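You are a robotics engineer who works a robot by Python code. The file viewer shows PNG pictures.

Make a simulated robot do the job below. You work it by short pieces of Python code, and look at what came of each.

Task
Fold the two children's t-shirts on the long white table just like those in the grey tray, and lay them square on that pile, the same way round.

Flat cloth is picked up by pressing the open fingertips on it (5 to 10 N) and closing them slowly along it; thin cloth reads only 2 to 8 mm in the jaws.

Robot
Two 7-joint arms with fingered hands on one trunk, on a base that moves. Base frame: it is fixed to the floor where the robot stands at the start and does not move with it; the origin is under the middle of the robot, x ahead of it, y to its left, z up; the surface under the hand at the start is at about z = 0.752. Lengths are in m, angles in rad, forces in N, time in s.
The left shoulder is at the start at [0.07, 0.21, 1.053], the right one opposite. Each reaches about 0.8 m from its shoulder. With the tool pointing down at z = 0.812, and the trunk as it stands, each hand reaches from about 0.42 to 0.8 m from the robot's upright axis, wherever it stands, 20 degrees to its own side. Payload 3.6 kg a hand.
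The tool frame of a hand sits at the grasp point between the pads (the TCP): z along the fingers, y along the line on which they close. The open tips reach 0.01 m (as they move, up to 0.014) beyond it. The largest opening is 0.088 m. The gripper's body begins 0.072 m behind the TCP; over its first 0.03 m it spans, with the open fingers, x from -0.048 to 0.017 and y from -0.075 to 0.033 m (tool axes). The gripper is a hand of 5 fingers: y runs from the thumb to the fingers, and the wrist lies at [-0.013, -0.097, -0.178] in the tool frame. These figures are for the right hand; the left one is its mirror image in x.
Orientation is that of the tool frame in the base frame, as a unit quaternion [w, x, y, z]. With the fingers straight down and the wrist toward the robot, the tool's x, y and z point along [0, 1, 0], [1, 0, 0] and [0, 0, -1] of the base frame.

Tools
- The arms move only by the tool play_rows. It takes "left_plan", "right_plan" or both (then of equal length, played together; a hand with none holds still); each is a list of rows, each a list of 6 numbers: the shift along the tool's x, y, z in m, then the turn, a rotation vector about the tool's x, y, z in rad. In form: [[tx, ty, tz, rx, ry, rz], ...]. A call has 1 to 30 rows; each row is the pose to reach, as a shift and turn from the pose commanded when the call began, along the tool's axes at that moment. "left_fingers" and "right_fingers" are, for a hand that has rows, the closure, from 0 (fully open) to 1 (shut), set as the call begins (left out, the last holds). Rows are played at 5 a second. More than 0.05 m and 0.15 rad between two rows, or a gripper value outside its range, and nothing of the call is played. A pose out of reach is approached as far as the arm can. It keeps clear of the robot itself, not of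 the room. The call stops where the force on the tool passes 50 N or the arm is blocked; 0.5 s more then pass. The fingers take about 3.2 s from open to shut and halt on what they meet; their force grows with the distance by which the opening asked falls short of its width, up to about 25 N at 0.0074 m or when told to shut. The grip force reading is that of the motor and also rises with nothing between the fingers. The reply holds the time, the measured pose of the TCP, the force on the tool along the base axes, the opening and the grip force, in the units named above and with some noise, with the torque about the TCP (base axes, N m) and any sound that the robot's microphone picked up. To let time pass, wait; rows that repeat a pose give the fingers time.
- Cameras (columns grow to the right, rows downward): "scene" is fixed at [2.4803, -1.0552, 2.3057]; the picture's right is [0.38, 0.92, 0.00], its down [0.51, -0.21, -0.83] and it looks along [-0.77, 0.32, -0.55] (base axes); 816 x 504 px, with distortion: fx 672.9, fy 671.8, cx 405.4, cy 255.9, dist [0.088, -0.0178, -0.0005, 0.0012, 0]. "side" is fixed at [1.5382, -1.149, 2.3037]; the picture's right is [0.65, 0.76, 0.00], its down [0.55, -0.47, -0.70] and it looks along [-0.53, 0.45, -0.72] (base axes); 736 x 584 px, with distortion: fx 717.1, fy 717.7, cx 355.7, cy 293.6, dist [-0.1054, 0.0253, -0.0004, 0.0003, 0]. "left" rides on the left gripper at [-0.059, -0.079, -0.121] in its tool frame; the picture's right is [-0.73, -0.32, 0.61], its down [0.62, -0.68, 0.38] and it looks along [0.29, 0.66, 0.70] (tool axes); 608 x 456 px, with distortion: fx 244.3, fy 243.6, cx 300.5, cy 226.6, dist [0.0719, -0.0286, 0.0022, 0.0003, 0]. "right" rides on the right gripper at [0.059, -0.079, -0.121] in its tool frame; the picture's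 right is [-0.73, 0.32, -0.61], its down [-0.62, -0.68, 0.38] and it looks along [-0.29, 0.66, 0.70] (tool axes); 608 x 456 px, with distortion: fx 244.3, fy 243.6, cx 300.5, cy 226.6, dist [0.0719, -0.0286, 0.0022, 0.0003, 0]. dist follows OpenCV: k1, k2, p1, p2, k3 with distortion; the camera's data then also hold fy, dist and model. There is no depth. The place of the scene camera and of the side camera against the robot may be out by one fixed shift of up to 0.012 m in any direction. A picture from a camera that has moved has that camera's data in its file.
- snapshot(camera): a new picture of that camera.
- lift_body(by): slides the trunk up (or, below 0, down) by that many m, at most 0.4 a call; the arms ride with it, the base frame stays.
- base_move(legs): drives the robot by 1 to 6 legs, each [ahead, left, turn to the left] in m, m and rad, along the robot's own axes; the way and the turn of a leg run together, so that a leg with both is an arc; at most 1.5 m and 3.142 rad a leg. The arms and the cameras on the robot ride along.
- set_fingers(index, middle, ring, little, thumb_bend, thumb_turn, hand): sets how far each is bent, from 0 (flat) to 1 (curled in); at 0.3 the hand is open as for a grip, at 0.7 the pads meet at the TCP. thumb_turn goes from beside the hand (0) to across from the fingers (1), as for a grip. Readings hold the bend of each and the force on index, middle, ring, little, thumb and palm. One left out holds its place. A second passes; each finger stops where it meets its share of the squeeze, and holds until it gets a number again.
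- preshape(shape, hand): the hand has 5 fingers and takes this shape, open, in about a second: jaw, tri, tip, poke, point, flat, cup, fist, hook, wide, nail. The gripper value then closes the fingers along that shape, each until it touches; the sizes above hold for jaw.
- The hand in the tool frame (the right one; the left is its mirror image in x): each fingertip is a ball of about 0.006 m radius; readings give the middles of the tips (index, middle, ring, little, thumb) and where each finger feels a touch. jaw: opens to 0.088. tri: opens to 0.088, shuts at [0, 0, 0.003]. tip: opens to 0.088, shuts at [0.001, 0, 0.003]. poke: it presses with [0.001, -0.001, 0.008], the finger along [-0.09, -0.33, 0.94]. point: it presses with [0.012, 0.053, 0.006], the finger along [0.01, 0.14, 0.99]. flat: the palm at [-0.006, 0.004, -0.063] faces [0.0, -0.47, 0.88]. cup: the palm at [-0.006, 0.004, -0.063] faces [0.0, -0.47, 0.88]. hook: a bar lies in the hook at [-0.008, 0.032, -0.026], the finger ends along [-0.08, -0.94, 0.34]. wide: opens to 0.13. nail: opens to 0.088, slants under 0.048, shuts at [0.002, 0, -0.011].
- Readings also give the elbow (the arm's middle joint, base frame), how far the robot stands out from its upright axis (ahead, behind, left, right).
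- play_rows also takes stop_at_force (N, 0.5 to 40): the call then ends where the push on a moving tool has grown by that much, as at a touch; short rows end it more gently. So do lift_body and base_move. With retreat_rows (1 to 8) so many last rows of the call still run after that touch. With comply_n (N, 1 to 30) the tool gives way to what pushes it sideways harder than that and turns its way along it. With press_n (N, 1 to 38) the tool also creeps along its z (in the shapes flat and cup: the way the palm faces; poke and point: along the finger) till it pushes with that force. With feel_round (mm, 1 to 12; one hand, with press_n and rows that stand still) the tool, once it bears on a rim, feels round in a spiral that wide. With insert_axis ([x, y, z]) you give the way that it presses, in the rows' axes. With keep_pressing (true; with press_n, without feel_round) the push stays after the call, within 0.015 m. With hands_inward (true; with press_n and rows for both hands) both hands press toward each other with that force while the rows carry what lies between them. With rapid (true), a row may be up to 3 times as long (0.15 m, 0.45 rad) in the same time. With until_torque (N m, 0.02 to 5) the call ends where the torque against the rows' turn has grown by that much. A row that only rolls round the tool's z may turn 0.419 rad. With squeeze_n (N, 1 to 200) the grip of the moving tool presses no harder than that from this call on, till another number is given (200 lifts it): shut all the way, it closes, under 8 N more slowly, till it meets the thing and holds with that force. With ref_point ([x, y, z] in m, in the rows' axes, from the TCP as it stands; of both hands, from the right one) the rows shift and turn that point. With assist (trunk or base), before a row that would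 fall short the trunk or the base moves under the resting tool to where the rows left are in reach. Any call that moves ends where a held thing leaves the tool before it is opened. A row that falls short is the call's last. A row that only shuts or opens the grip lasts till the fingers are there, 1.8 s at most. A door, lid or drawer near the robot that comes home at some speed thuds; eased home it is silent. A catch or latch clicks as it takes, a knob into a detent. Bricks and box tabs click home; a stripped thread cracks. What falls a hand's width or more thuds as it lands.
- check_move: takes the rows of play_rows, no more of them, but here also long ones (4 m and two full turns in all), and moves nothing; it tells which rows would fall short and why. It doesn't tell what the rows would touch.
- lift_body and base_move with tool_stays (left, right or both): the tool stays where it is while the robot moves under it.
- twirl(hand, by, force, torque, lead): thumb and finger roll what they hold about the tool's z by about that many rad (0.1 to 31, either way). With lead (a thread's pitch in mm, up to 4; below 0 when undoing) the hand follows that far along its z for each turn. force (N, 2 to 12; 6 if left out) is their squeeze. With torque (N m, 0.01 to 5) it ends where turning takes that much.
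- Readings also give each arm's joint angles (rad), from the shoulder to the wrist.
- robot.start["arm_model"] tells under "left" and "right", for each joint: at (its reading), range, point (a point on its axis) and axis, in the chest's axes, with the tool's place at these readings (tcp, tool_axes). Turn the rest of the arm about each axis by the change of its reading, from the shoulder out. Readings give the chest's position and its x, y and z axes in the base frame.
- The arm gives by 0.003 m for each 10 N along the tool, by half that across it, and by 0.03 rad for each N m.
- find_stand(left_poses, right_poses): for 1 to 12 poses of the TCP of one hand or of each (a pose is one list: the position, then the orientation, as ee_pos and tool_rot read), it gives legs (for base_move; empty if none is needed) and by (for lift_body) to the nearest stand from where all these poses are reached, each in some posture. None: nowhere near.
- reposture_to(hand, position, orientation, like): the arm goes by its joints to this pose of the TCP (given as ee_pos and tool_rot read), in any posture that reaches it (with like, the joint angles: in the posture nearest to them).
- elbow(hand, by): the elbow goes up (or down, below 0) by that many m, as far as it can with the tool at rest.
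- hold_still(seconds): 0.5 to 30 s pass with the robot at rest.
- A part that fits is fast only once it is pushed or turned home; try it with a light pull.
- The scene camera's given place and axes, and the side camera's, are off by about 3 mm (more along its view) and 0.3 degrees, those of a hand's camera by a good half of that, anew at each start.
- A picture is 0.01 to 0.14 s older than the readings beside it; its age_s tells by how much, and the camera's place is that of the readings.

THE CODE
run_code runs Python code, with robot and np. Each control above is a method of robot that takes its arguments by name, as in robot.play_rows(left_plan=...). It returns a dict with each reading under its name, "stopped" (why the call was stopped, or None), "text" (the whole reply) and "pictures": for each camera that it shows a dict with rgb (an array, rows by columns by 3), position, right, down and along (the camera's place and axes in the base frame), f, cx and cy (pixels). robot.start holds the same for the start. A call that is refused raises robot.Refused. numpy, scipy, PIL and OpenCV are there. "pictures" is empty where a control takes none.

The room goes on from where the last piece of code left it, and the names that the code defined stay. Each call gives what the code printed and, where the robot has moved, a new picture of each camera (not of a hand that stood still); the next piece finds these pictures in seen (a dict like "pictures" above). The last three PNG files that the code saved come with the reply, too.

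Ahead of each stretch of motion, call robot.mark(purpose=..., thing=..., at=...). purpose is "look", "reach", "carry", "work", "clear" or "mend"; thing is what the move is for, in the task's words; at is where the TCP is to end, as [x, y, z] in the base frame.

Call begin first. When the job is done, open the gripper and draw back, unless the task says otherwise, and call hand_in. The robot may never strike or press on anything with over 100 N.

Request:
begin()

```text
The code runs in /workdir/runs/start0.
time: 0.0
left_ee_pos: [0.5074, 0.1881, 0.9472]
left_tool_rot: [0.0, 0.706, 0.708, -0.001]
left_force: [0.0, 0.0, 0.0]
left_torque: [0.0, 0.0, 0.0]
left_opening: 0.0878
left_finger_force: 0.1
left_shape: jaw
left_bend: [0.3, 0.3, 0.3, 0.3, 0.3, 0.97]
left_finger forces: [0.0, 0.0, 0.0, 0.0, 0.0, 0.1]
left_fingertips: [[-0.0052, 0.0495, 0.0023], [0.0089, 0.0497, 0.0032], [0.0237, 0.0494, -0.0002], [0.0368, 0.0479, -0.0161], [0.0002, -0.0496, 0.0007]]
left_joint angles: [2.114, 0.951, -1.962, 2.11, 1.26, -1.201, 1.23]
left_elbow: [0.247, 0.444, 1.147]
right_ee_pos: [0.4857, -0.1821, 0.97]
right_tool_rot: [-0.001, 0.707, 0.707, -0.001]
right_force: [0.0, 0.0, 0.0]
right_torque: [0.0, 0.0, 0.0]
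right_opening: 0.0878
right_finger_force: 0.1
right_shape: jaw
right_bend: [0.3, 0.3, 0.3, 0.3, 0.3, 0.97]
right_finger forces: [0.0, 0.1, 0.0, 0.1, 0.1, 0.2]
right_fingertips: [[0.0041, 0.0486, 0.0017], [-0.0088, 0.0496, 0.0033], [-0.023, 0.0504, 0.0], [-0.0359, 0.048, -0.0163], [-0.0012, -0.0492, 0.0012]]
right_joint angles: [2.286, 0.935, -2.063, 2.169, 1.351, -1.189, 1.265]
right_elbow: [0.232, -0.442, 1.176]
trunk travel left (down, up): [-0.589, 0.351]
robot x, y, heading: [-0.0014, 0.0022, -0.0]
stands out: [0.57, 0.27, 0.52, 0.51]
chest position: [0.0027, 0.0, 1.0529]
chest axes: [[1.0, 0.0, -0.0026], [0.0, 1.0, 0.0], [0.0026, 0.0, 1.0]]
at 0 s; pictures: scene, right, left, side
```

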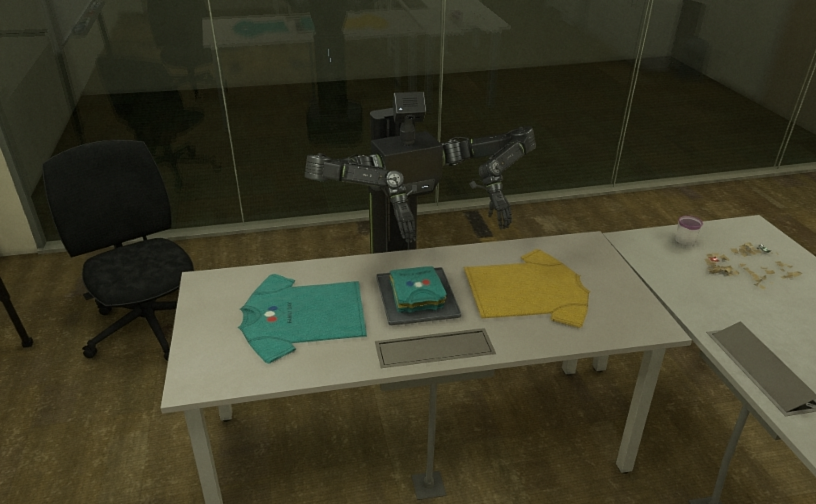

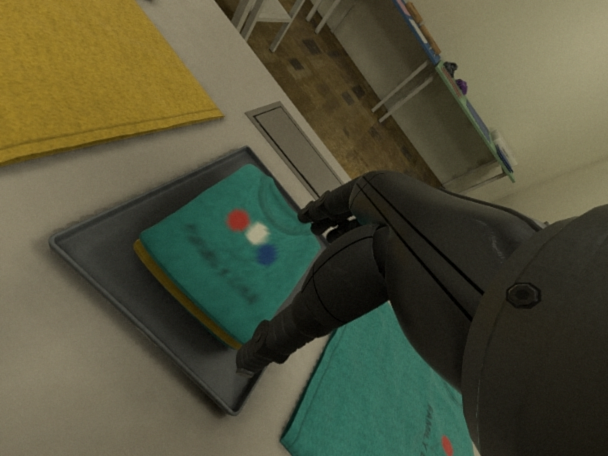

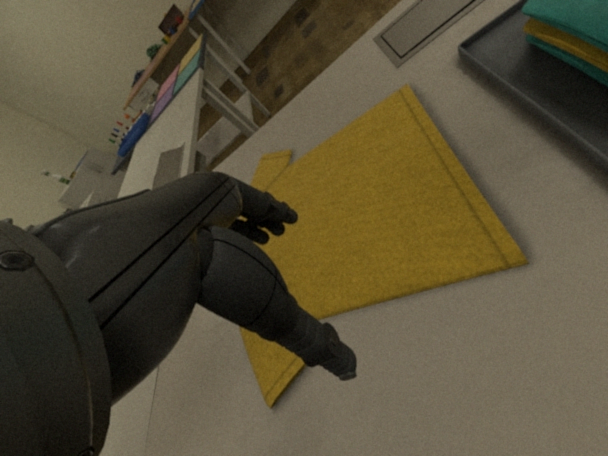

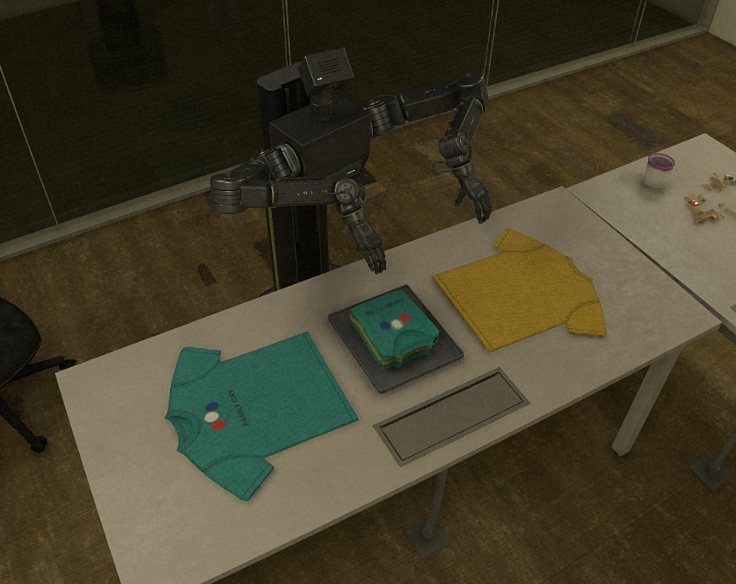

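```python
import cv2, numpy as np
from PIL import Image
print(robot.start.keys())
P=robot.start['pictures']
for k,v in P.items():
    print(k,{a:(b if a!='rgb' else b.shape) for a,b in v.items()})
print(robot.start['arm_model'])
def crop(pic,box,s,name):
    im=Image.fromarray(pic['rgb']).crop(box)
    im=im.resize((im.width*s,im.height*s),Image.BICUBIC); im.save(name)
crop(P['side'],(310,260,490,410),6,'a.png')
crop(P['scene'],(360,245,480,345),8,'b.png')
crop(P['right'],(30,120,380,430),3,'c.png')
```

```text
dict_keys(['stopped', 'text', 'time', 'left_ee_pos', 'left_tool_rot', 'left_force', 'left_torque', 'left_opening', 'left_finger_force', 'left_shape', 'left_bend', 'left_finger forces', 'left_fingertips', 'left_joint angles', 'left_elbow', 'right_ee_pos', 'right_tool_rot', 'right_force', 'right_torque', 'right_opening', 'right_finger_force', 'right_shape', 'right_bend', 'right_finger forces', 'right_fingertips', 'right_joint angles', 'right_elbow', 'trunk travel left (down, up)', 'robot x, y, heading', 'stands out', 'chest position', 'chest axes', 'pictures', 'arm_model'])
scene {'position': array([ 2.4803, -1.0552,  2.3057]), 'right': array([0.3841, 0.9233, 0.    ]), 'down': array([ 0.5085, -0.2116, -0.8347]), 'along': array([-0.7706,  0.3206, -0.5507]), 'f': 672.9, 'cx': 405.4, 'cy': 255.9, 'fy': 671.8, 'dist': array([ 0.088 , -0.0178, -0.0005,  0.0012,  0.    ]), 'model': 'radial', 'age_s': 0.049, 'rgb': (504, 816, 3)}
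right {'position': array([ 0.406 , -0.1231,  1.091 ]), 'right': array([ 0.3254, -0.7264,  0.6052]), 'down': array([-0.682 , -0.6237, -0.382 ]), 'along': array([ 0.655 , -0.2884, -0.6983]), 'f': 244.3, 'cx': 300.5, 'cy': 226.6, 'fy': 243.6, 'dist': array([ 0.0719, -0.0286,  0.0022,  0.0003,  0.    ]), 'model': 'radial', 'age_s': 0.019, 'rgb': (456, 608, 3)}
left {'position': array([0.4295, 0.1287, 1.0673]), 'right': array([-0.3236, -0.7264, -0.6064]), 'down': array([-0.6829,  0.6228, -0.3817]), 'along': array([ 0.6549,  0.2906, -0.6976]), 'f': 244.3, 'cx': 300.5, 'cy': 226.6, 'fy': 243.6, 'dist': array([ 0.0719, -0.0286,  0.0022,  0.0003,  0.    ]), 'model': 'radial', 'age_s': 0.028, 'rgb': (456, 608, 3)}
side {'position': array([ 1.5382, -1.149 ,  2.3037]), 'right': array([0.6503, 0.7597, 0.    ]), 'down': array([ 0.5457, -0.4671, -0.6957]), 'along': array([-0.5285,  0.4524, -0.7183]), 'f': 717.1, 'cx': 355.7, 'cy': 293.6, 'fy': 717.7, 'dist': array([-0.1054,  0.0253, -0.0004,  0.0003,  0.    ]), 'model': 'radial', 'age_s': 0.028, 'rgb': (584, 736, 3)}
{'left': {'at': [2.11377, 0.9512, -1.96088, 2.10958, 1.26013, -1.20166, 1.23028], 'range': [[-1.15192, 2.96706], [-0.40143, 2.56563], [-2.56563, 2.56563], [0.03491, 2.51327], [-2.86234, 2.86234], [-1.41372, 1.41372], [-3.00197, 3.00197]], 'point': [[0.0673, 0.1423, 0.0003], [0.0673, 0.2103, 0.0003], [0.113, 0.2852, 0.028], [0.2441, 0.4444, 0.0947], [0.3126, 0.3748, 0.094], [0.4051, 0.2008, 0.0745], [0.4383, 0.2008, 0.0307]], 'axis': [[0.0, -1.0, 0.0], [-0.5188, 0.0, 0.8549], [-0.4964, -0.8141, -0.3013], [0.2152, 0.2208, -0.9513], [-0.4672, 0.8787, 0.0983], [-0.7507, -0.3355, -0.5691], [-0.6042, 0.0003, 0.7969]], 'slides': [False, False, False, False, False, False, False], 'tcp': [0.5025, 0.1881, -0.103], 'tool_axes': [[-0.0011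, 1.0, -0.0012], [1.0, 0.0011, 0.0029], [0.0029, -0.0012, -1.0]]}, 'right': {'at': [2.2869, 0.93532, -2.06315, 2.16979, 1.35036, -1.18944, 1.26606], 'range': [[-1.15192, 2.96706], [-0.40143, 2.56563], [-2.56563, 2.56563], [0.03491, 2.51327], [-2.86234, 2.86234], [-1.41372, 1.41372], [-3.00197, 3.00197]], 'point': [[0.0673, -0.1424, 0.0003], [0.0673, -0.2103, 0.0003], [0.1084, -0.2844, 0.0363], [0.229, -0.442, 0.1234], [0.2951, -0.3702, 0.1227], [0.3835, -0.1948, 0.0972], [0.4167, -0.1947, 0.0534]], 'axis': [[0.0, -1.0, 0.0], [0.6584, 0.0, -0.7527], [0.4468, -0.8048, 0.3908], [-0.2939, 0.2805, 0.9137], [0.446, 0.8857, -0.1285], [0.7607, -0.2995, 0.5759], [0.6037, 0.0006, -0.7972]], 'slides': [False, False, False, False, False, False, False], 'tcp': [0.4808, -0.1821, -0.0804], 'tool_axes': [[-0.0007, 1.0, 0.0002], [1.0, 0.0007, 0.0024], [0.0024, 0.0002, -1.0]]}}
at 0 s; pictures: a.png, b.png, c.png
```

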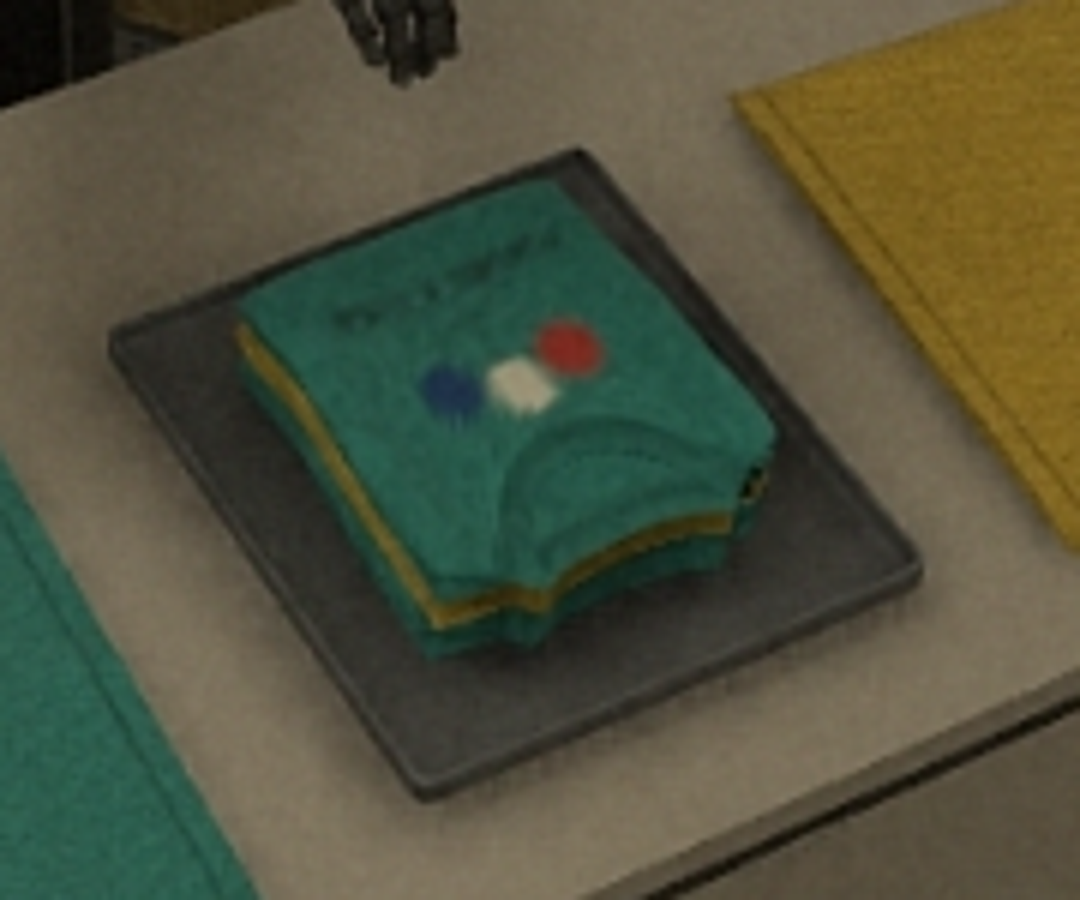

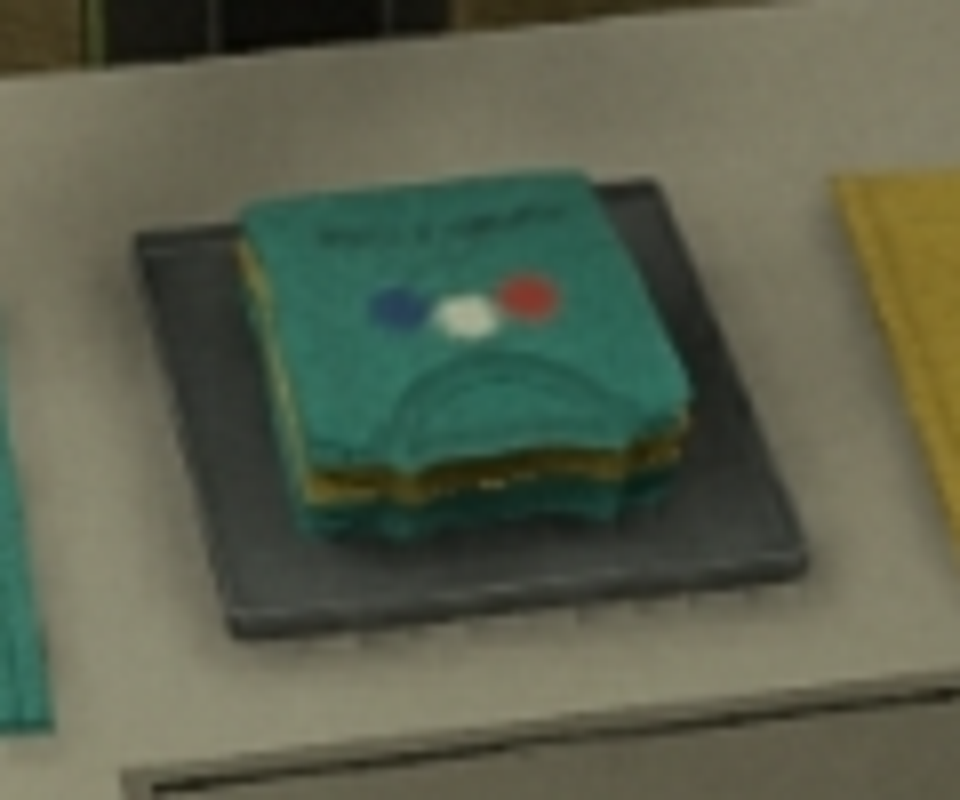

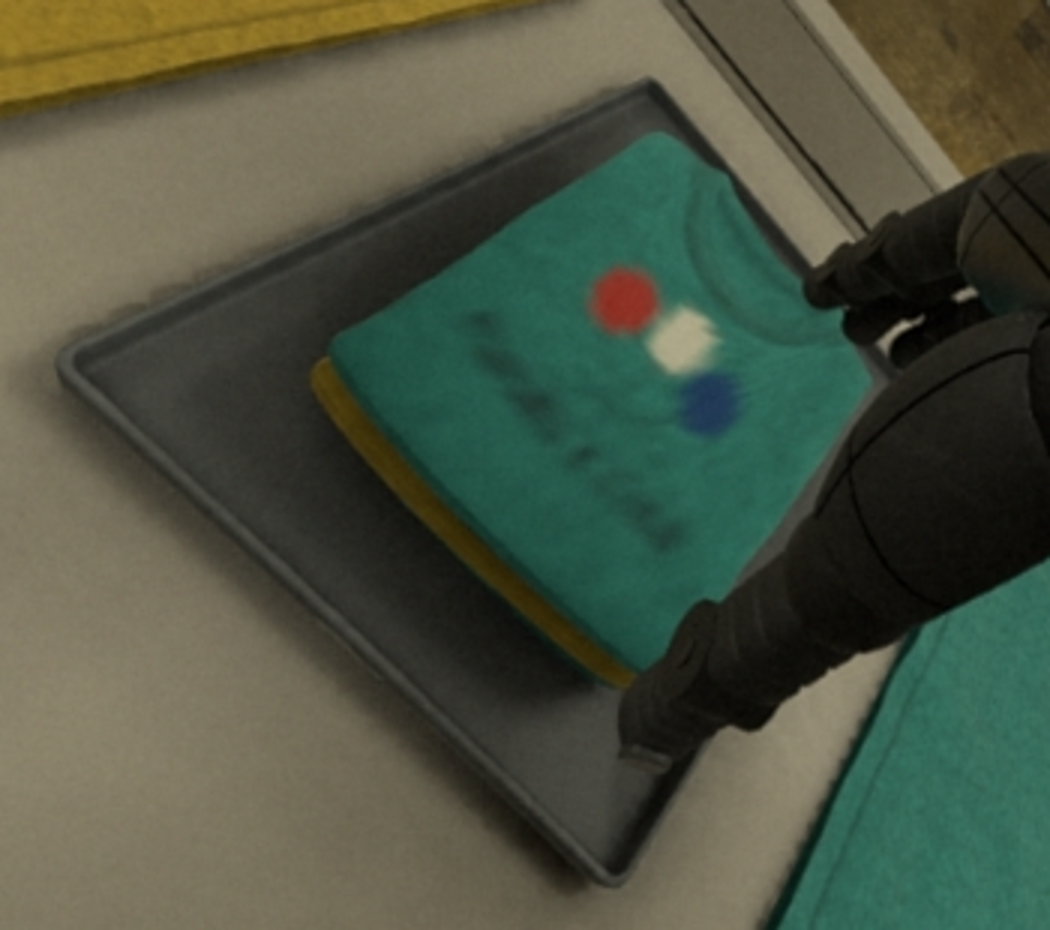

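```python
from scipy.spatial.transform import Rotation as Rot
ZT=0.752
def camK(p): return np.array([[p['f'],0,p['cx']],[0,p.get('fy',p['f']),p['cy']],[0,0,1.]])
def camR(p): return np.array([p['right'],p['down'],p['along']])
def proj(p,X):
    X=np.asarray(X,float); sh=X.shape[:-1]
    c=(X.reshape(-1,3)-p['position'])@camR(p).T
    z=np.where(c[:,2]>1e-3,c[:,2],np.nan)
    x=c[:,0]/z;y=c[:,1]/z;k1,k2,p1,p2,k3=p['dist'];r2=x*x+y*y
    r2=np.where(r2<2.6,r2,np.nan)
    f=1+k1*r2+k2*r2**2+k3*r2**3
    xd=x*f+2*p1*x*y+p2*(r2+2*x*x); yd=y*f+p1*(r2+2*y*y)+2*p2*x*y
    return np.stack([xd*p['f']+p['cx'],yd*p['fy']+p['cy']],-1).reshape(*sh,2)
def ray(p,uv):
    u=cv2.undistortPointsIter(np.array(uv,float).reshape(-1,1,2),camK(p),np.array(p['dist']),None,None,(3,50,1e-9)).reshape(-1,2)
    d=np.c_[u,np.ones(len(u))]@camR(p); return d/np.linalg.norm(d,axis=1,keepdims=True)
def unproj(p,uv,z=ZT):
    d=ray(p,uv); t=(z-p['position'][2])/d[:,2]; return p['position']+d*t[:,None]
def tri(obs):
    A=np.zeros((3,3));b=np.zeros(3)
    for p,uv in obs:
        d=ray(p,uv)[0];M=np.eye(3)-np.outer(d,d);A+=M;b+=M@p['position']
    X=np.linalg.solve(A,b); return X,[np.round(proj(p,X)-np.array(uv),1) for p,uv in obs]
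def top(p,xr,yr,z=ZT,res=0.001,grid=0.05,gain=1.5,name=None):
    # picture: up=+x, left=+y
    xs=np.arange(xr[1],xr[0],-res); ys=np.arange(yr[1],yr[0],-res)
    Y,X=np.meshgrid(ys,xs); uv=np.nan_to_num(proj(p,np.stack([X,Y,np.full_like(X,z)],-1)),nan=-10).astype(np.float32)
    im=cv2.remap(np.asarray(p['rgb']).astype(np.float32),uv[...,0],uv[...,1],cv2.INTER_CUBIC)
    im=np.clip(im*gain,0,255).astype(np.uint8).copy()
    if grid:
        ov=im.copy()
        for x in np.arange(np.ceil(xr[0]/grid)*grid,xr[1],grid):
            r=int(round((xr[1]-x)/res)); cv2.line(ov,(0,r),(im.shape[1],r),(255,255,255),1)
        for y in np.arange(np.ceil(yr[0]/grid)*grid,yr[1],grid):
            c=int(round((yr[1]-y)/res)); cv2.line(ov,(c,0),(c,im.shape[0]),(255,255,255),1)
        im=cv2.addWeighted(ov,0.25,im,0.75,0)
        for x in np.arange(np.ceil(xr[0]/grid)*grid,xr[1],grid):
            r=int(round((xr[1]-x)/res)); cv2.putText(im,'%.2f'%x,(0,r-2),0,0.4,(255,0,0),1)
        for y in np.arange(np.ceil(yr[0]/grid)*grid,yr[1],grid):
            c=int(round((yr[1]-y)/res)); cv2.putText(im,'%.2f'%y,(c-14,12),0,0.4,(255,0,0),1)
    if name: Image.fromarray(im).save(name)
    return im
def avg(cam,n=6):
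    ps=[robot.snapshot(camera=cam)['pictures'][cam] for i in range(n)]
    p=dict(ps[-1]); p['rgb']=np.mean([q['rgb'].astype(np.float32) for q in ps],0).round().astype(np.uint8); return p
S0=avg('side'); C0=avg('scene')
top(S0,(0.25,1.15),(-1.0,0.85),res=0.00125,grid=0.1,name='a.png')
top(C0,(0.25,1.15),(-1.0,0.85),res=0.00125,grid=0.1,name='b.png');
```

```text
at 0 s; pictures: a.png, b.png
```

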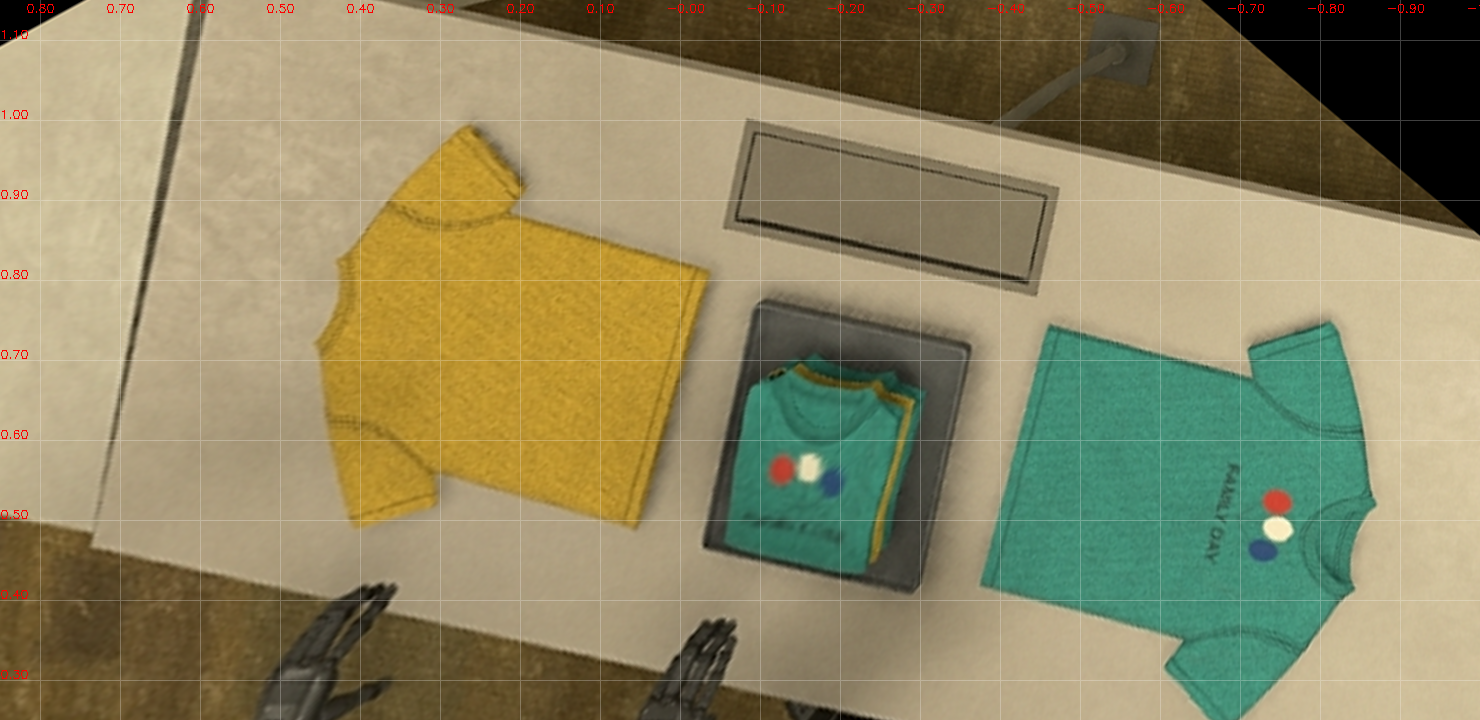

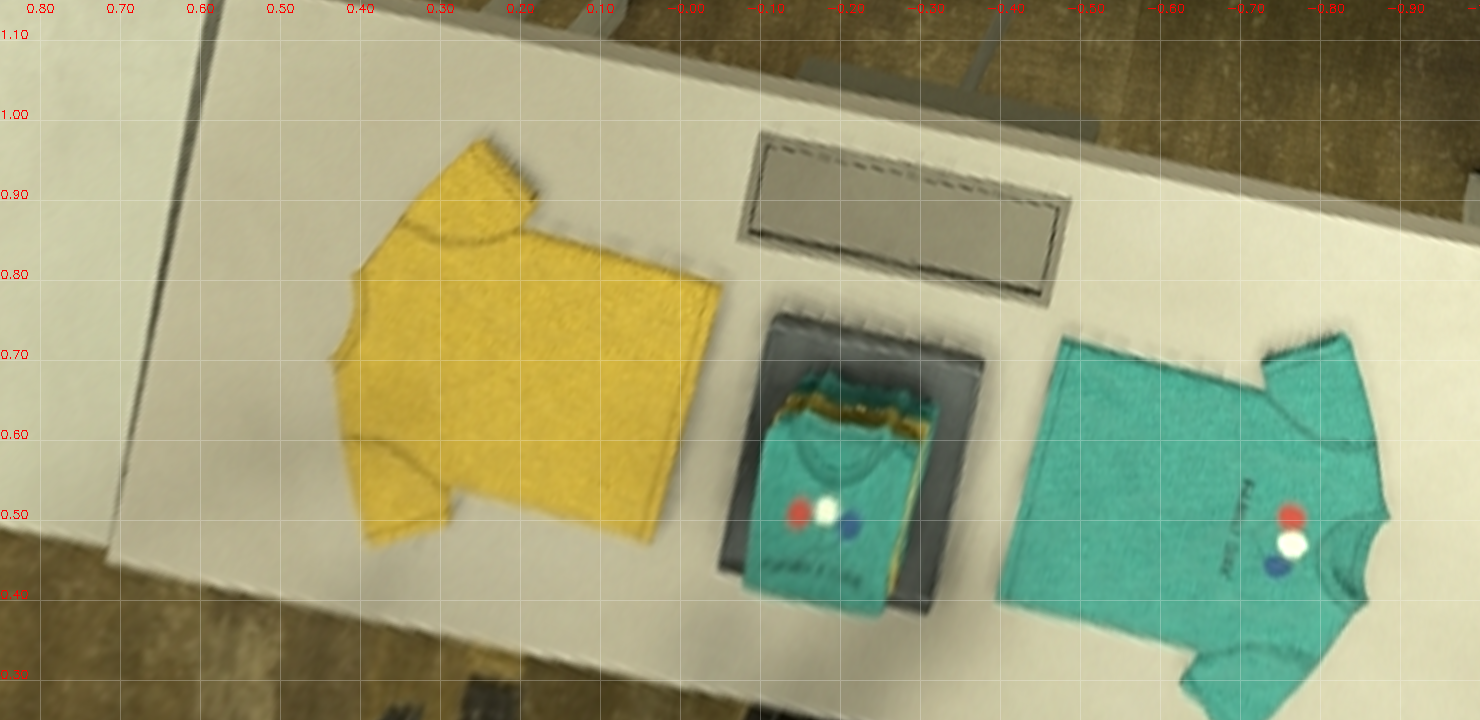

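```python
L0=avg('left'); R0=avg('right')
top(L0,(0.3,1.05),(-0.5,0.55),res=0.001,grid=0.05,name='a.png')
top(R0,(0.3,1.05),(-0.75,0.35),res=0.001,grid=0.05,name='b.png');
top(S0,(0.15,1.05),(-1.05,0.5),res=0.001,grid=0.05,name='c.png');
```

```text
at 0 s; pictures: a.png, b.png, c.png
```

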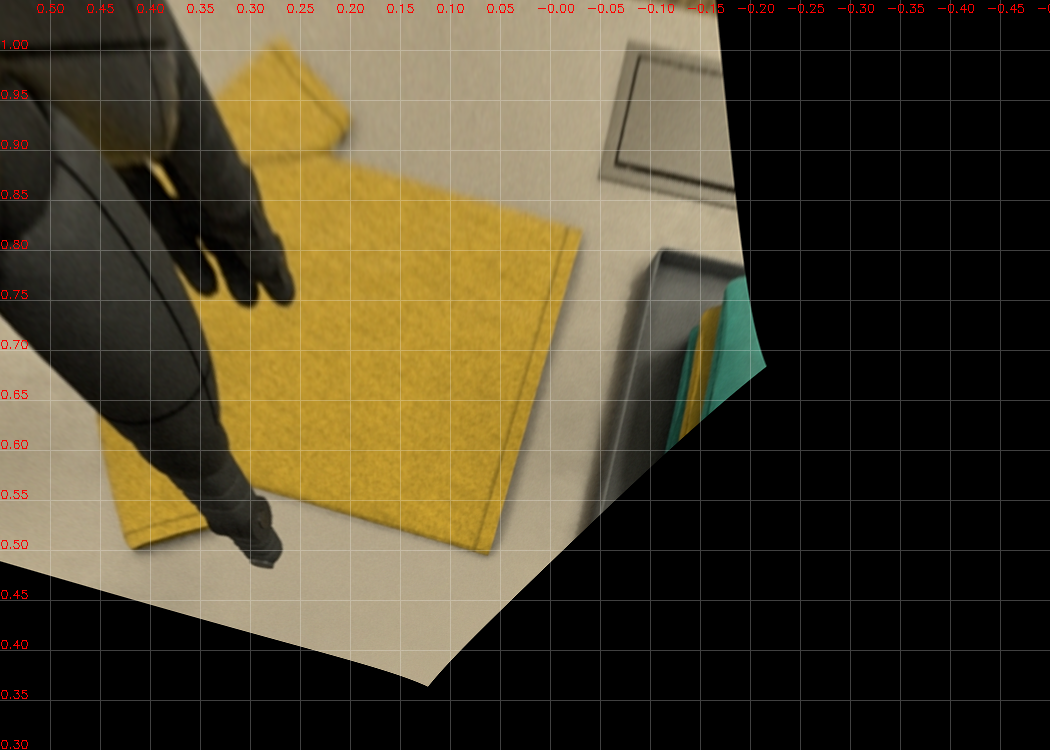

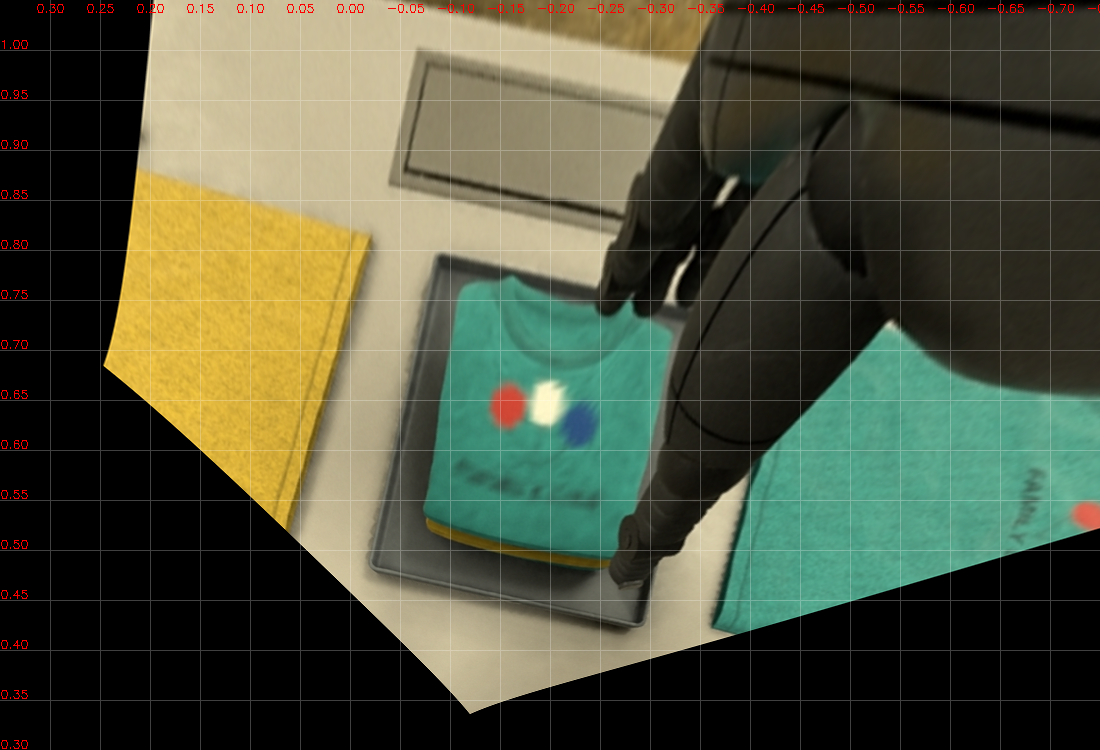

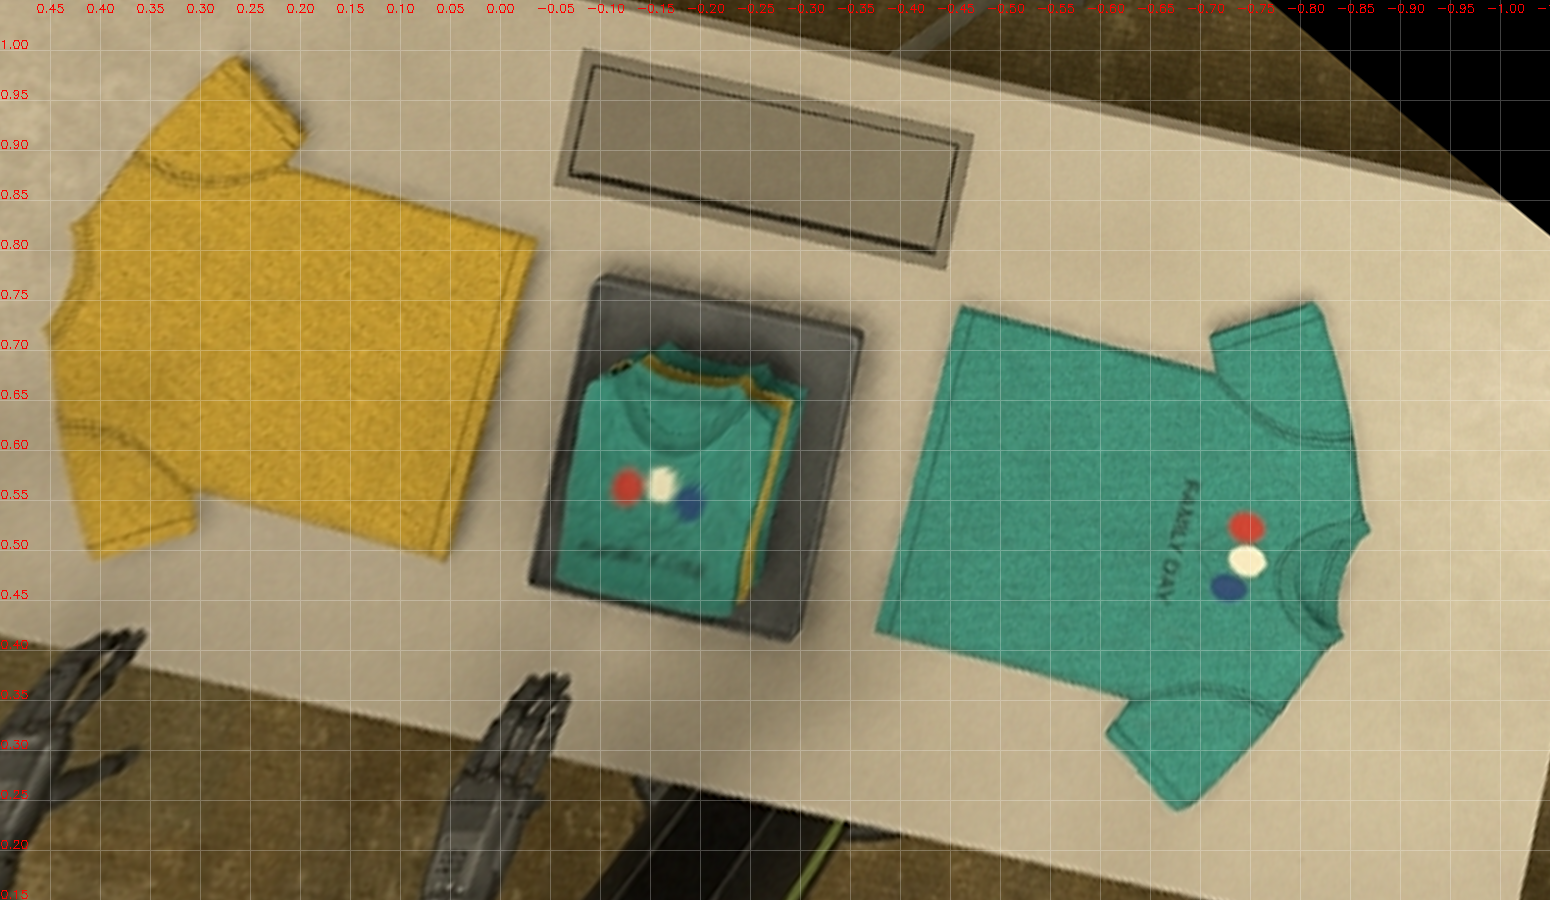

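```python
def crop(pic,box,s,name,gain=1.0):
    im=Image.fromarray(np.clip(pic['rgb'].astype(float)*gain,0,255).astype(np.uint8)).crop(box)
    im=im.resize((int(im.width*s),int(im.height*s)),Image.BICUBIC); im.save(name)
crop(S0,(180,30,520,340),3.5,'a.png',2.4)
crop(C0,(100,60,816,504),2,'b.png',2.2)
crop(R0,(110,140,340,370),5,'c.png',1.8)
```

```text
at 0 s; pictures: a.png, b.png, c.png
```

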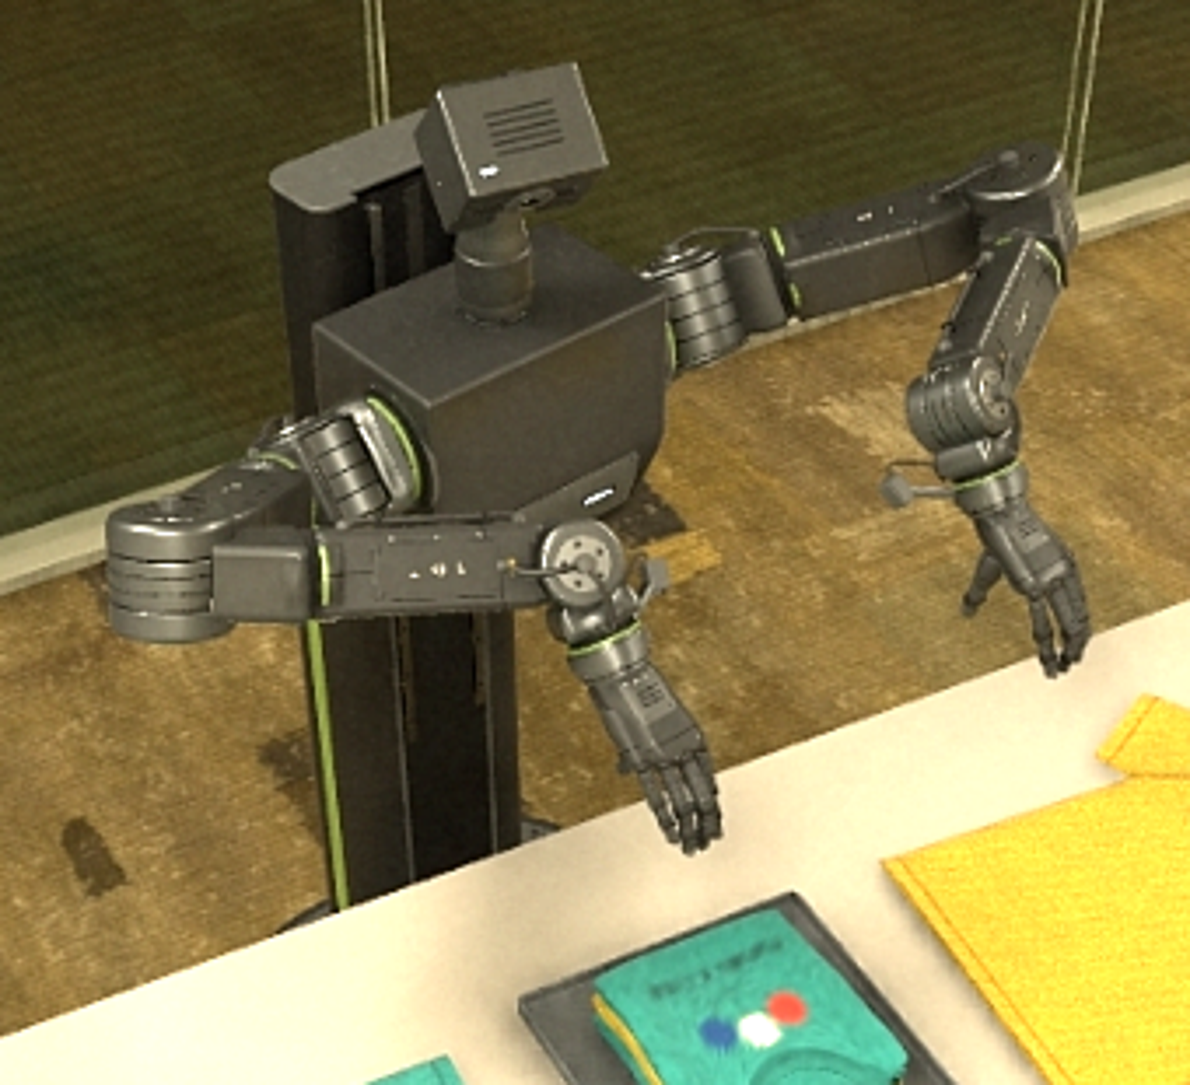

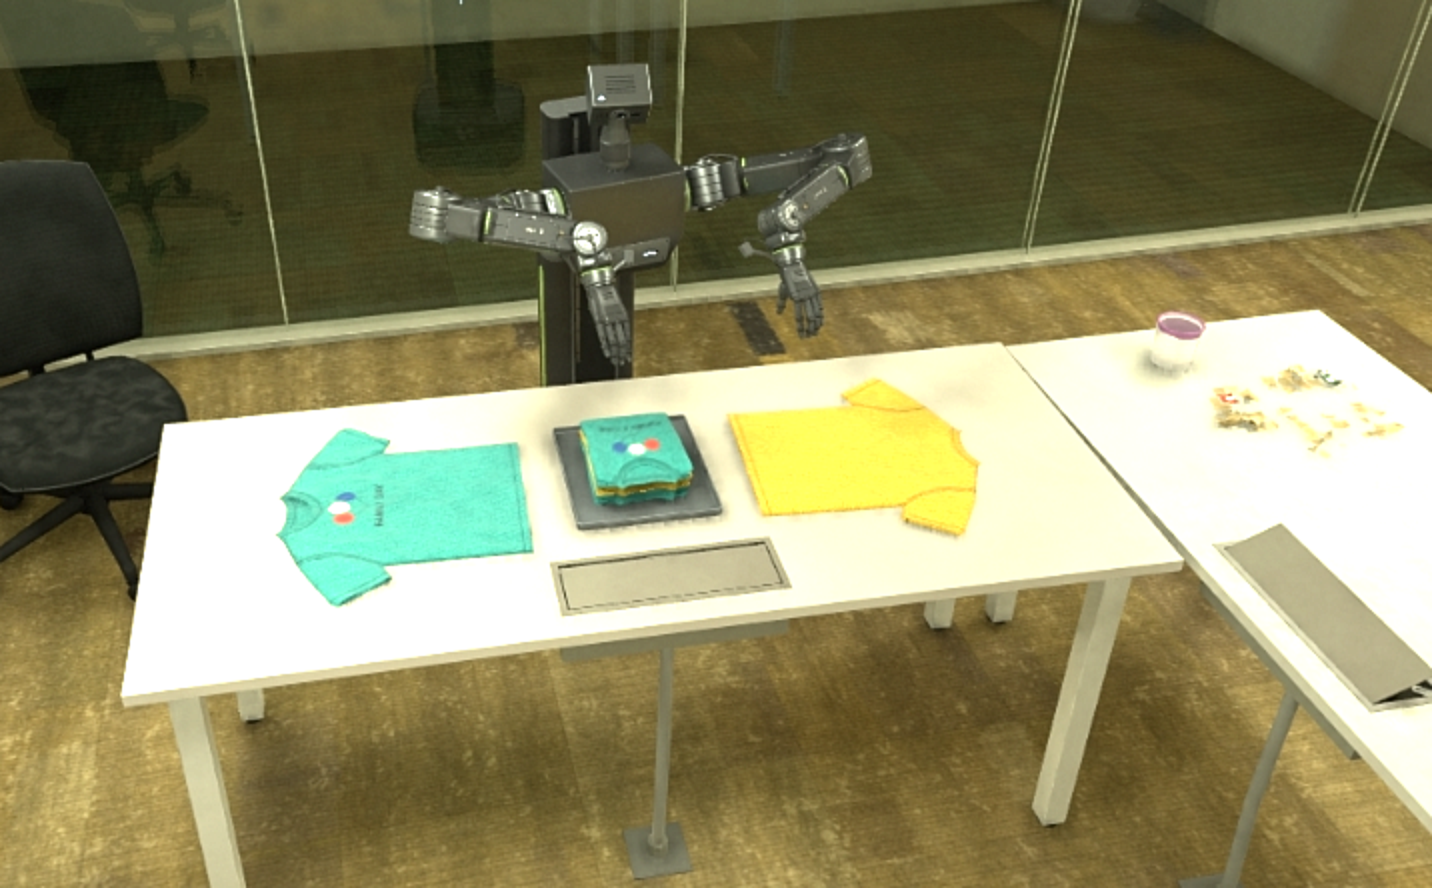

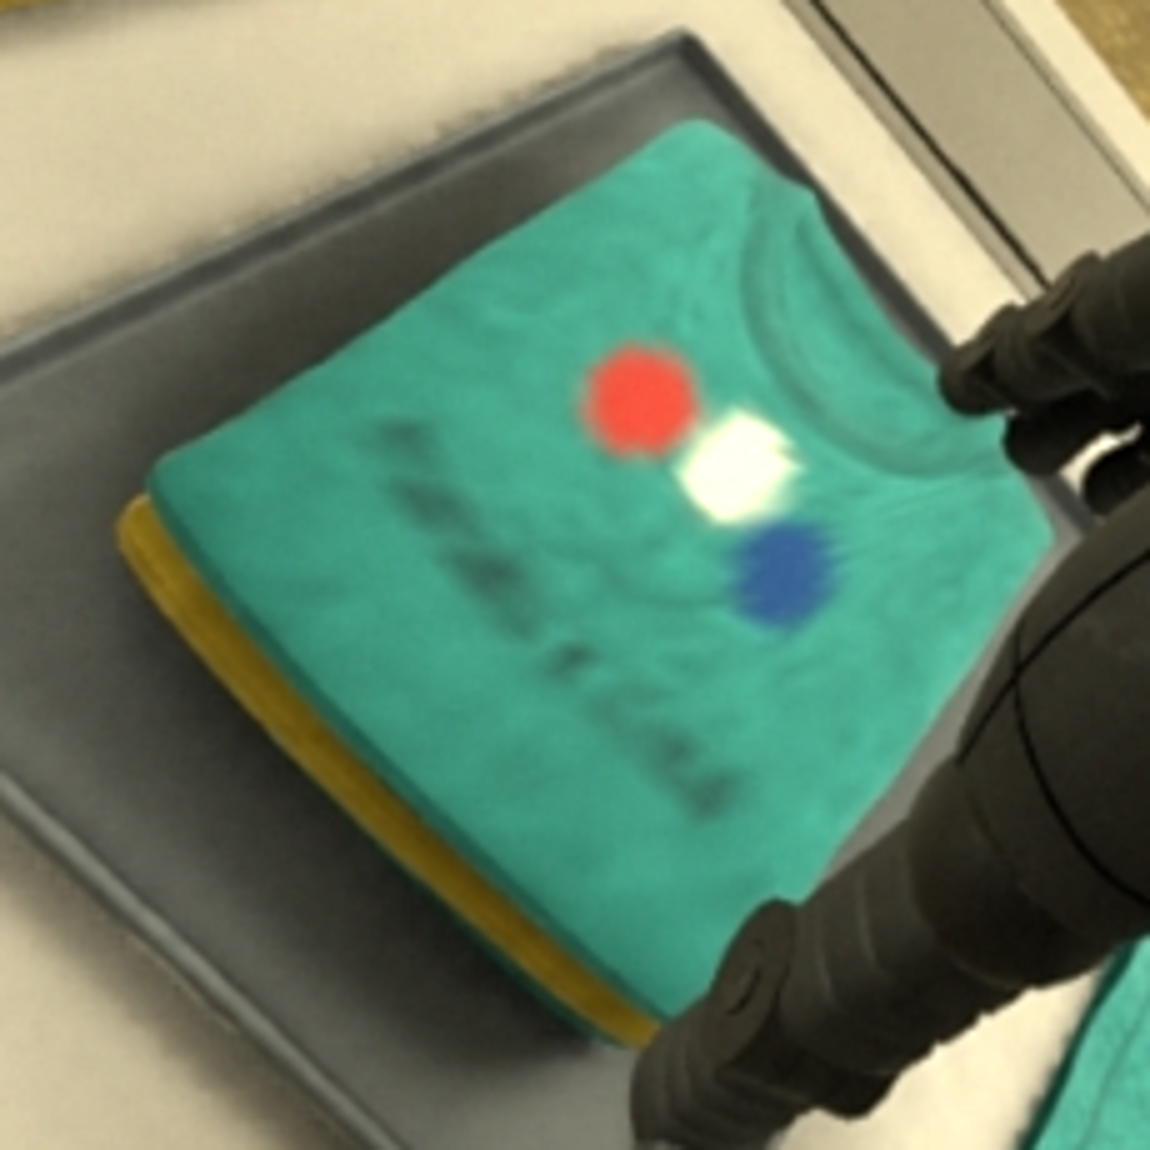

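```python
from scipy.optimize import least_squares
cams={'side':S0,'scene':C0,'left':L0,'right':R0}
F={'A':{'side':(0.865,-0.054),'scene':(0.85,-0.071),'left':(0.872,-0.047),'right':(0.865,-0.038)},
'B':{'side':(1.002,-0.083),'scene':(0.987,-0.099),'left':(1.01,-0.078),'right':(1.002,-0.067)},
'C':{'side':(0.812,-0.038),'scene':(0.795,-0.053),'left':(0.82,-0.032),'right':(0.815,-0.022)},
'D':{'side':(0.489,0.054),'scene':(0.47,0.036),'left':(0.495,0.062)},
'E':{'side':(0.418,-0.375),'right':(0.42,-0.362),'scene':(0.398,-0.394)},
'F':{'side':(0.522,-0.746),'right':(0.535,-0.737),'scene':(0.503,-0.763)},
'G':{'side':(0.489,0.408),'left':(0.500,0.417),'scene':(0.467,0.388)},
'H':{'side':(0.782,-0.445),'scene':(0.768,-0.460)},
'I':{'side':(0.916,-0.473),'scene':(0.903,-0.488)},
'J':{'side':(0.745,-0.461),'scene':(0.729,-0.477)},
'K':{'side':(0.466,0.737),'scene':(0.446,0.717)},
}
rows=[]
for c in cams:
    r=[]
    for k,v in F.items():
        if c in v:
            x,y=v[c]; im=top(cams[c],(x-0.0175,x+0.0175),(y-0.0175,y+0.0175),res=0.00025,grid=0,gain=1.7)[:140,:140].copy()
            cv2.drawMarker(im,(70,70),(255,0,0),0,14,1); cv2.putText(im,k,(2,12),0,0.5,(255,0,0),1)
        else: im=np.zeros((140,140,3),np.uint8)
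        r.append(im)
    rows.append(np.hstack(r))
Image.fromarray(np.vstack(rows)).save('a.png')
def blob(p,uv,kind,r=14):
    u,v=map(int,uv); a=p['rgb'][v-r:v+r+1,u-r:u+r+1].astype(float)
    s={'red':a[...,0]-a[...,1],'white':a[...,0]+a[...,2]-abs(a[...,0]-a[...,1])*2,'blue':a[...,2]-a[...,1]}[kind]
    m=s>(s.max()+np.median(s))/2; yy,xx=np.nonzero(m); return (u-r+xx.mean(),v-r+yy.mean())
DOT={'red':{'side':blob(S0,(405,318),'red',9),'scene':blob(C0,(426,282),'red',7),'right':blob(R0,(238,220),'red',18)},
'blue':{'side':blob(S0,(385,325),'blue',9),'scene':blob(C0,(410,284),'blue',7),'right':blob(R0,(267,255),'blue',18)}}
print(DOT)
```

```text
{'red': {'side': (np.float64(404.3731343283582), np.float64(317.7164179104478)), 'scene': (np.float64(425.55172413793105), np.float64(281.7931034482759)), 'right': (np.float64(237.90634441087613), np.float64(219.90030211480362))}, 'blue': {'side': (np.float64(384.71875), np.float64(325.0)), 'scene': (np.float64(409.44), np.float64(283.08)), 'right': (np.float64(266.10725552050474), np.float64(254.3123028391167))}}
at 0 s; pictures: a.png
```

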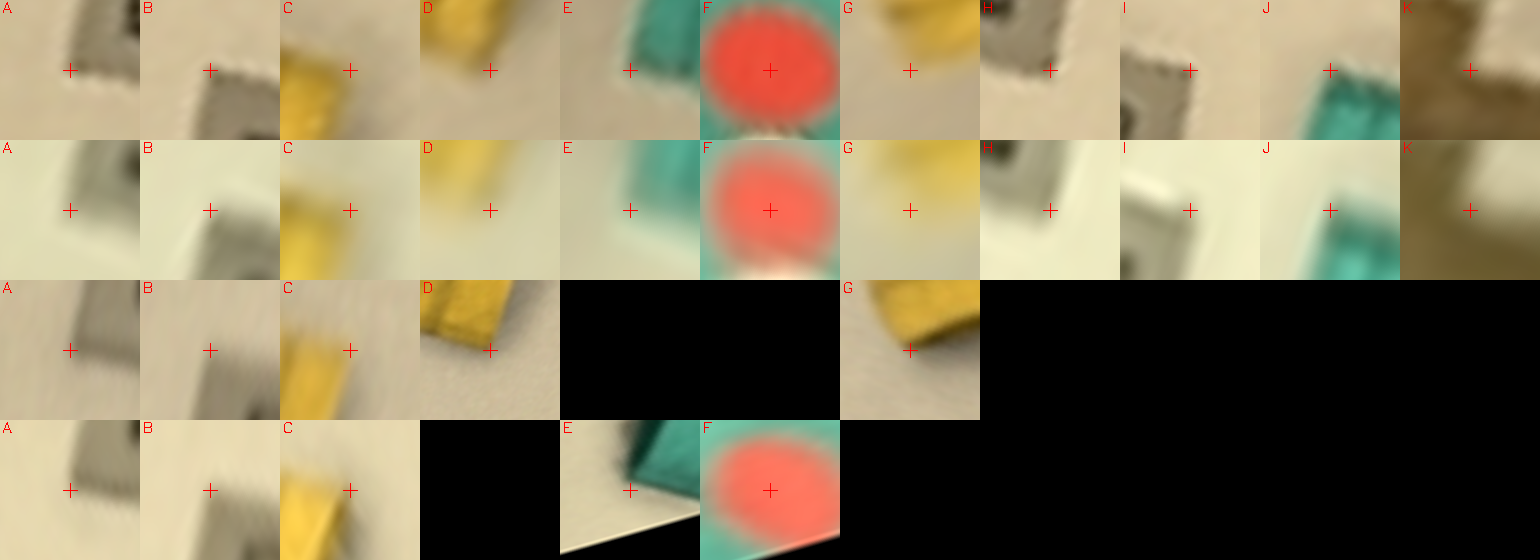

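```python
F['E']['right']=(0.423,-0.362); F['F']['right']=(0.535,-0.740); F['G']['scene']=(0.469,0.388)
names=list(F); cn=list(cams)
obs={k:{c:proj(cams[c],np.array([*xy,ZT])) for c,xy in v.items()} for k,v in F.items()}
def corr(p,d):
    q=dict(p); R=Rot.from_rotvec(d[3:6]).as_matrix(); q['position']=p['position']+d[:3]
    for a in('right','down','along'): q[a]=R@p[a]
    return q
def unpack(x):
    D=x[:24].reshape(4,6).copy(); D[0,:3]+=x[24:27]; D[1,:3]+=x[24:27]; return D
def res(x):
    D=unpack(x); zt=x[27]; th=x[28]; cc={c:corr(cams[c],D[i]) for i,c in enumerate(cn)}
    r=[]
    for i,k in enumerate(names):
        X=np.array([*x[29+2*i:31+2*i],zt+(th if k in 'CDEFGJ' else 0)])
        for c,uv in obs[k].items(): r+=list((proj(cc[c],X)-uv)/0.6)
    o=29+2*len(names)
    for j,k in enumerate(DOT):
        for c,uv in DOT[k].items(): r+=list((proj(cc[c],x[o+3*j:o+3*j+3])-np.array(uv))/0.6)
    d=x[:24].reshape(4,6)
    r+=list((d/np.array([[.003]*3+[.004]*3]*2+[[.0018]*3+[.0025]*3]*2)).ravel())+list(x[24:27]/0.006)+[(zt-0.752)/0.004,(th-0.003)/0.002]
    return np.array(r)
x0=np.r_[np.zeros(27),0.752,0.003,np.array([F[k]['side'] for k in names]).ravel(),0.6,-0.15,0.8,0.6,-0.2,0.8]
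s=least_squares(res,x0); D=unpack(s.x); print(s.cost,np.round(D,4),s.x[24:29],s.x[-6:])
CORR={c:D[i] for i,c in enumerate(cn)}
for i,k in enumerate(names): print(k,np.round(s.x[29+2*i:31+2*i],4))
```

```text
15.903516343643973 [[ 0.0027  0.0107 -0.0025  0.0017 -0.0004  0.0003]
 [ 0.0038  0.0103 -0.0014  0.005  -0.0035 -0.007 ]
 [-0.0006  0.0017 -0.0007  0.0009  0.0012  0.0038]
 [ 0.0004 -0.0025  0.0007  0.0014 -0.0013 -0.0045]] [ 0.00289671  0.00930298 -0.00170857  0.75254412  0.00244031] [ 0.60383454 -0.15463665  0.81093743  0.58768963 -0.21371819  0.81009777]
A [ 0.8684 -0.0421]
B [ 1.0054 -0.0719]
C [ 0.8152 -0.0265]
D [0.4935 0.0649]
E [ 0.4228 -0.3629]
F [ 0.5305 -0.7347]
G [0.4968 0.4158]
H [ 0.7864 -0.4325]
I [ 0.9202 -0.4607]
J [ 0.7506 -0.4498]
K [0.4687 0.7493]
at 0 s; pictures: none, as the robot has not moved
```

```python
ZT=0.7525
TH=np.radians(-12.1); RT=Rot.from_euler('z',TH).as_matrix()
def W(u,v=None,z=None):
    a=np.asarray(u if v is None else [u,v,z],float); return a@RT.T
def T(X): return np.asarray(X,float)@RT
def fix(p,c):
    return corr(p,CORR[c]) if c in('side','scene') else p
def ttop(p,ur,vr,z=None,res=0.001,grid=0.05,gain=1.5,name=None,pts=()):
    q=dict(p)
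    for a in('position','right','down','along'): q[a]=T(p[a])
    im=top(q,ur,vr,z=ZT+0.002 if z is None else z,res=res,grid=grid,gain=gain)
    for u,v in pts: cv2.drawMarker(im,(int(round((vr[1]-v)/res)),int(round((ur[1]-u)/res))),(255,0,255),0,12,1)
    if name: Image.fromarray(im).save(name)
    return im
S=fix(S0,'side');C=fix(C0,'scene');Rr=corr(R0,CORR['right'])
ttop(S,(0.28,1.0),(0.05,0.75),res=0.0007,name='a.png')
ttop(S,(0.28,1.0),(-0.85,-0.15),res=0.0007,name='b.png')
Image.fromarray(np.hstack([ttop(p,(0.45,0.8),(-0.18,0.08),z=0.8105,res=0.0005) for p in (S,C,Rr)])).save('c.png')
```

```text
at 0 s; pictures: a.png, b.png, c.png
```

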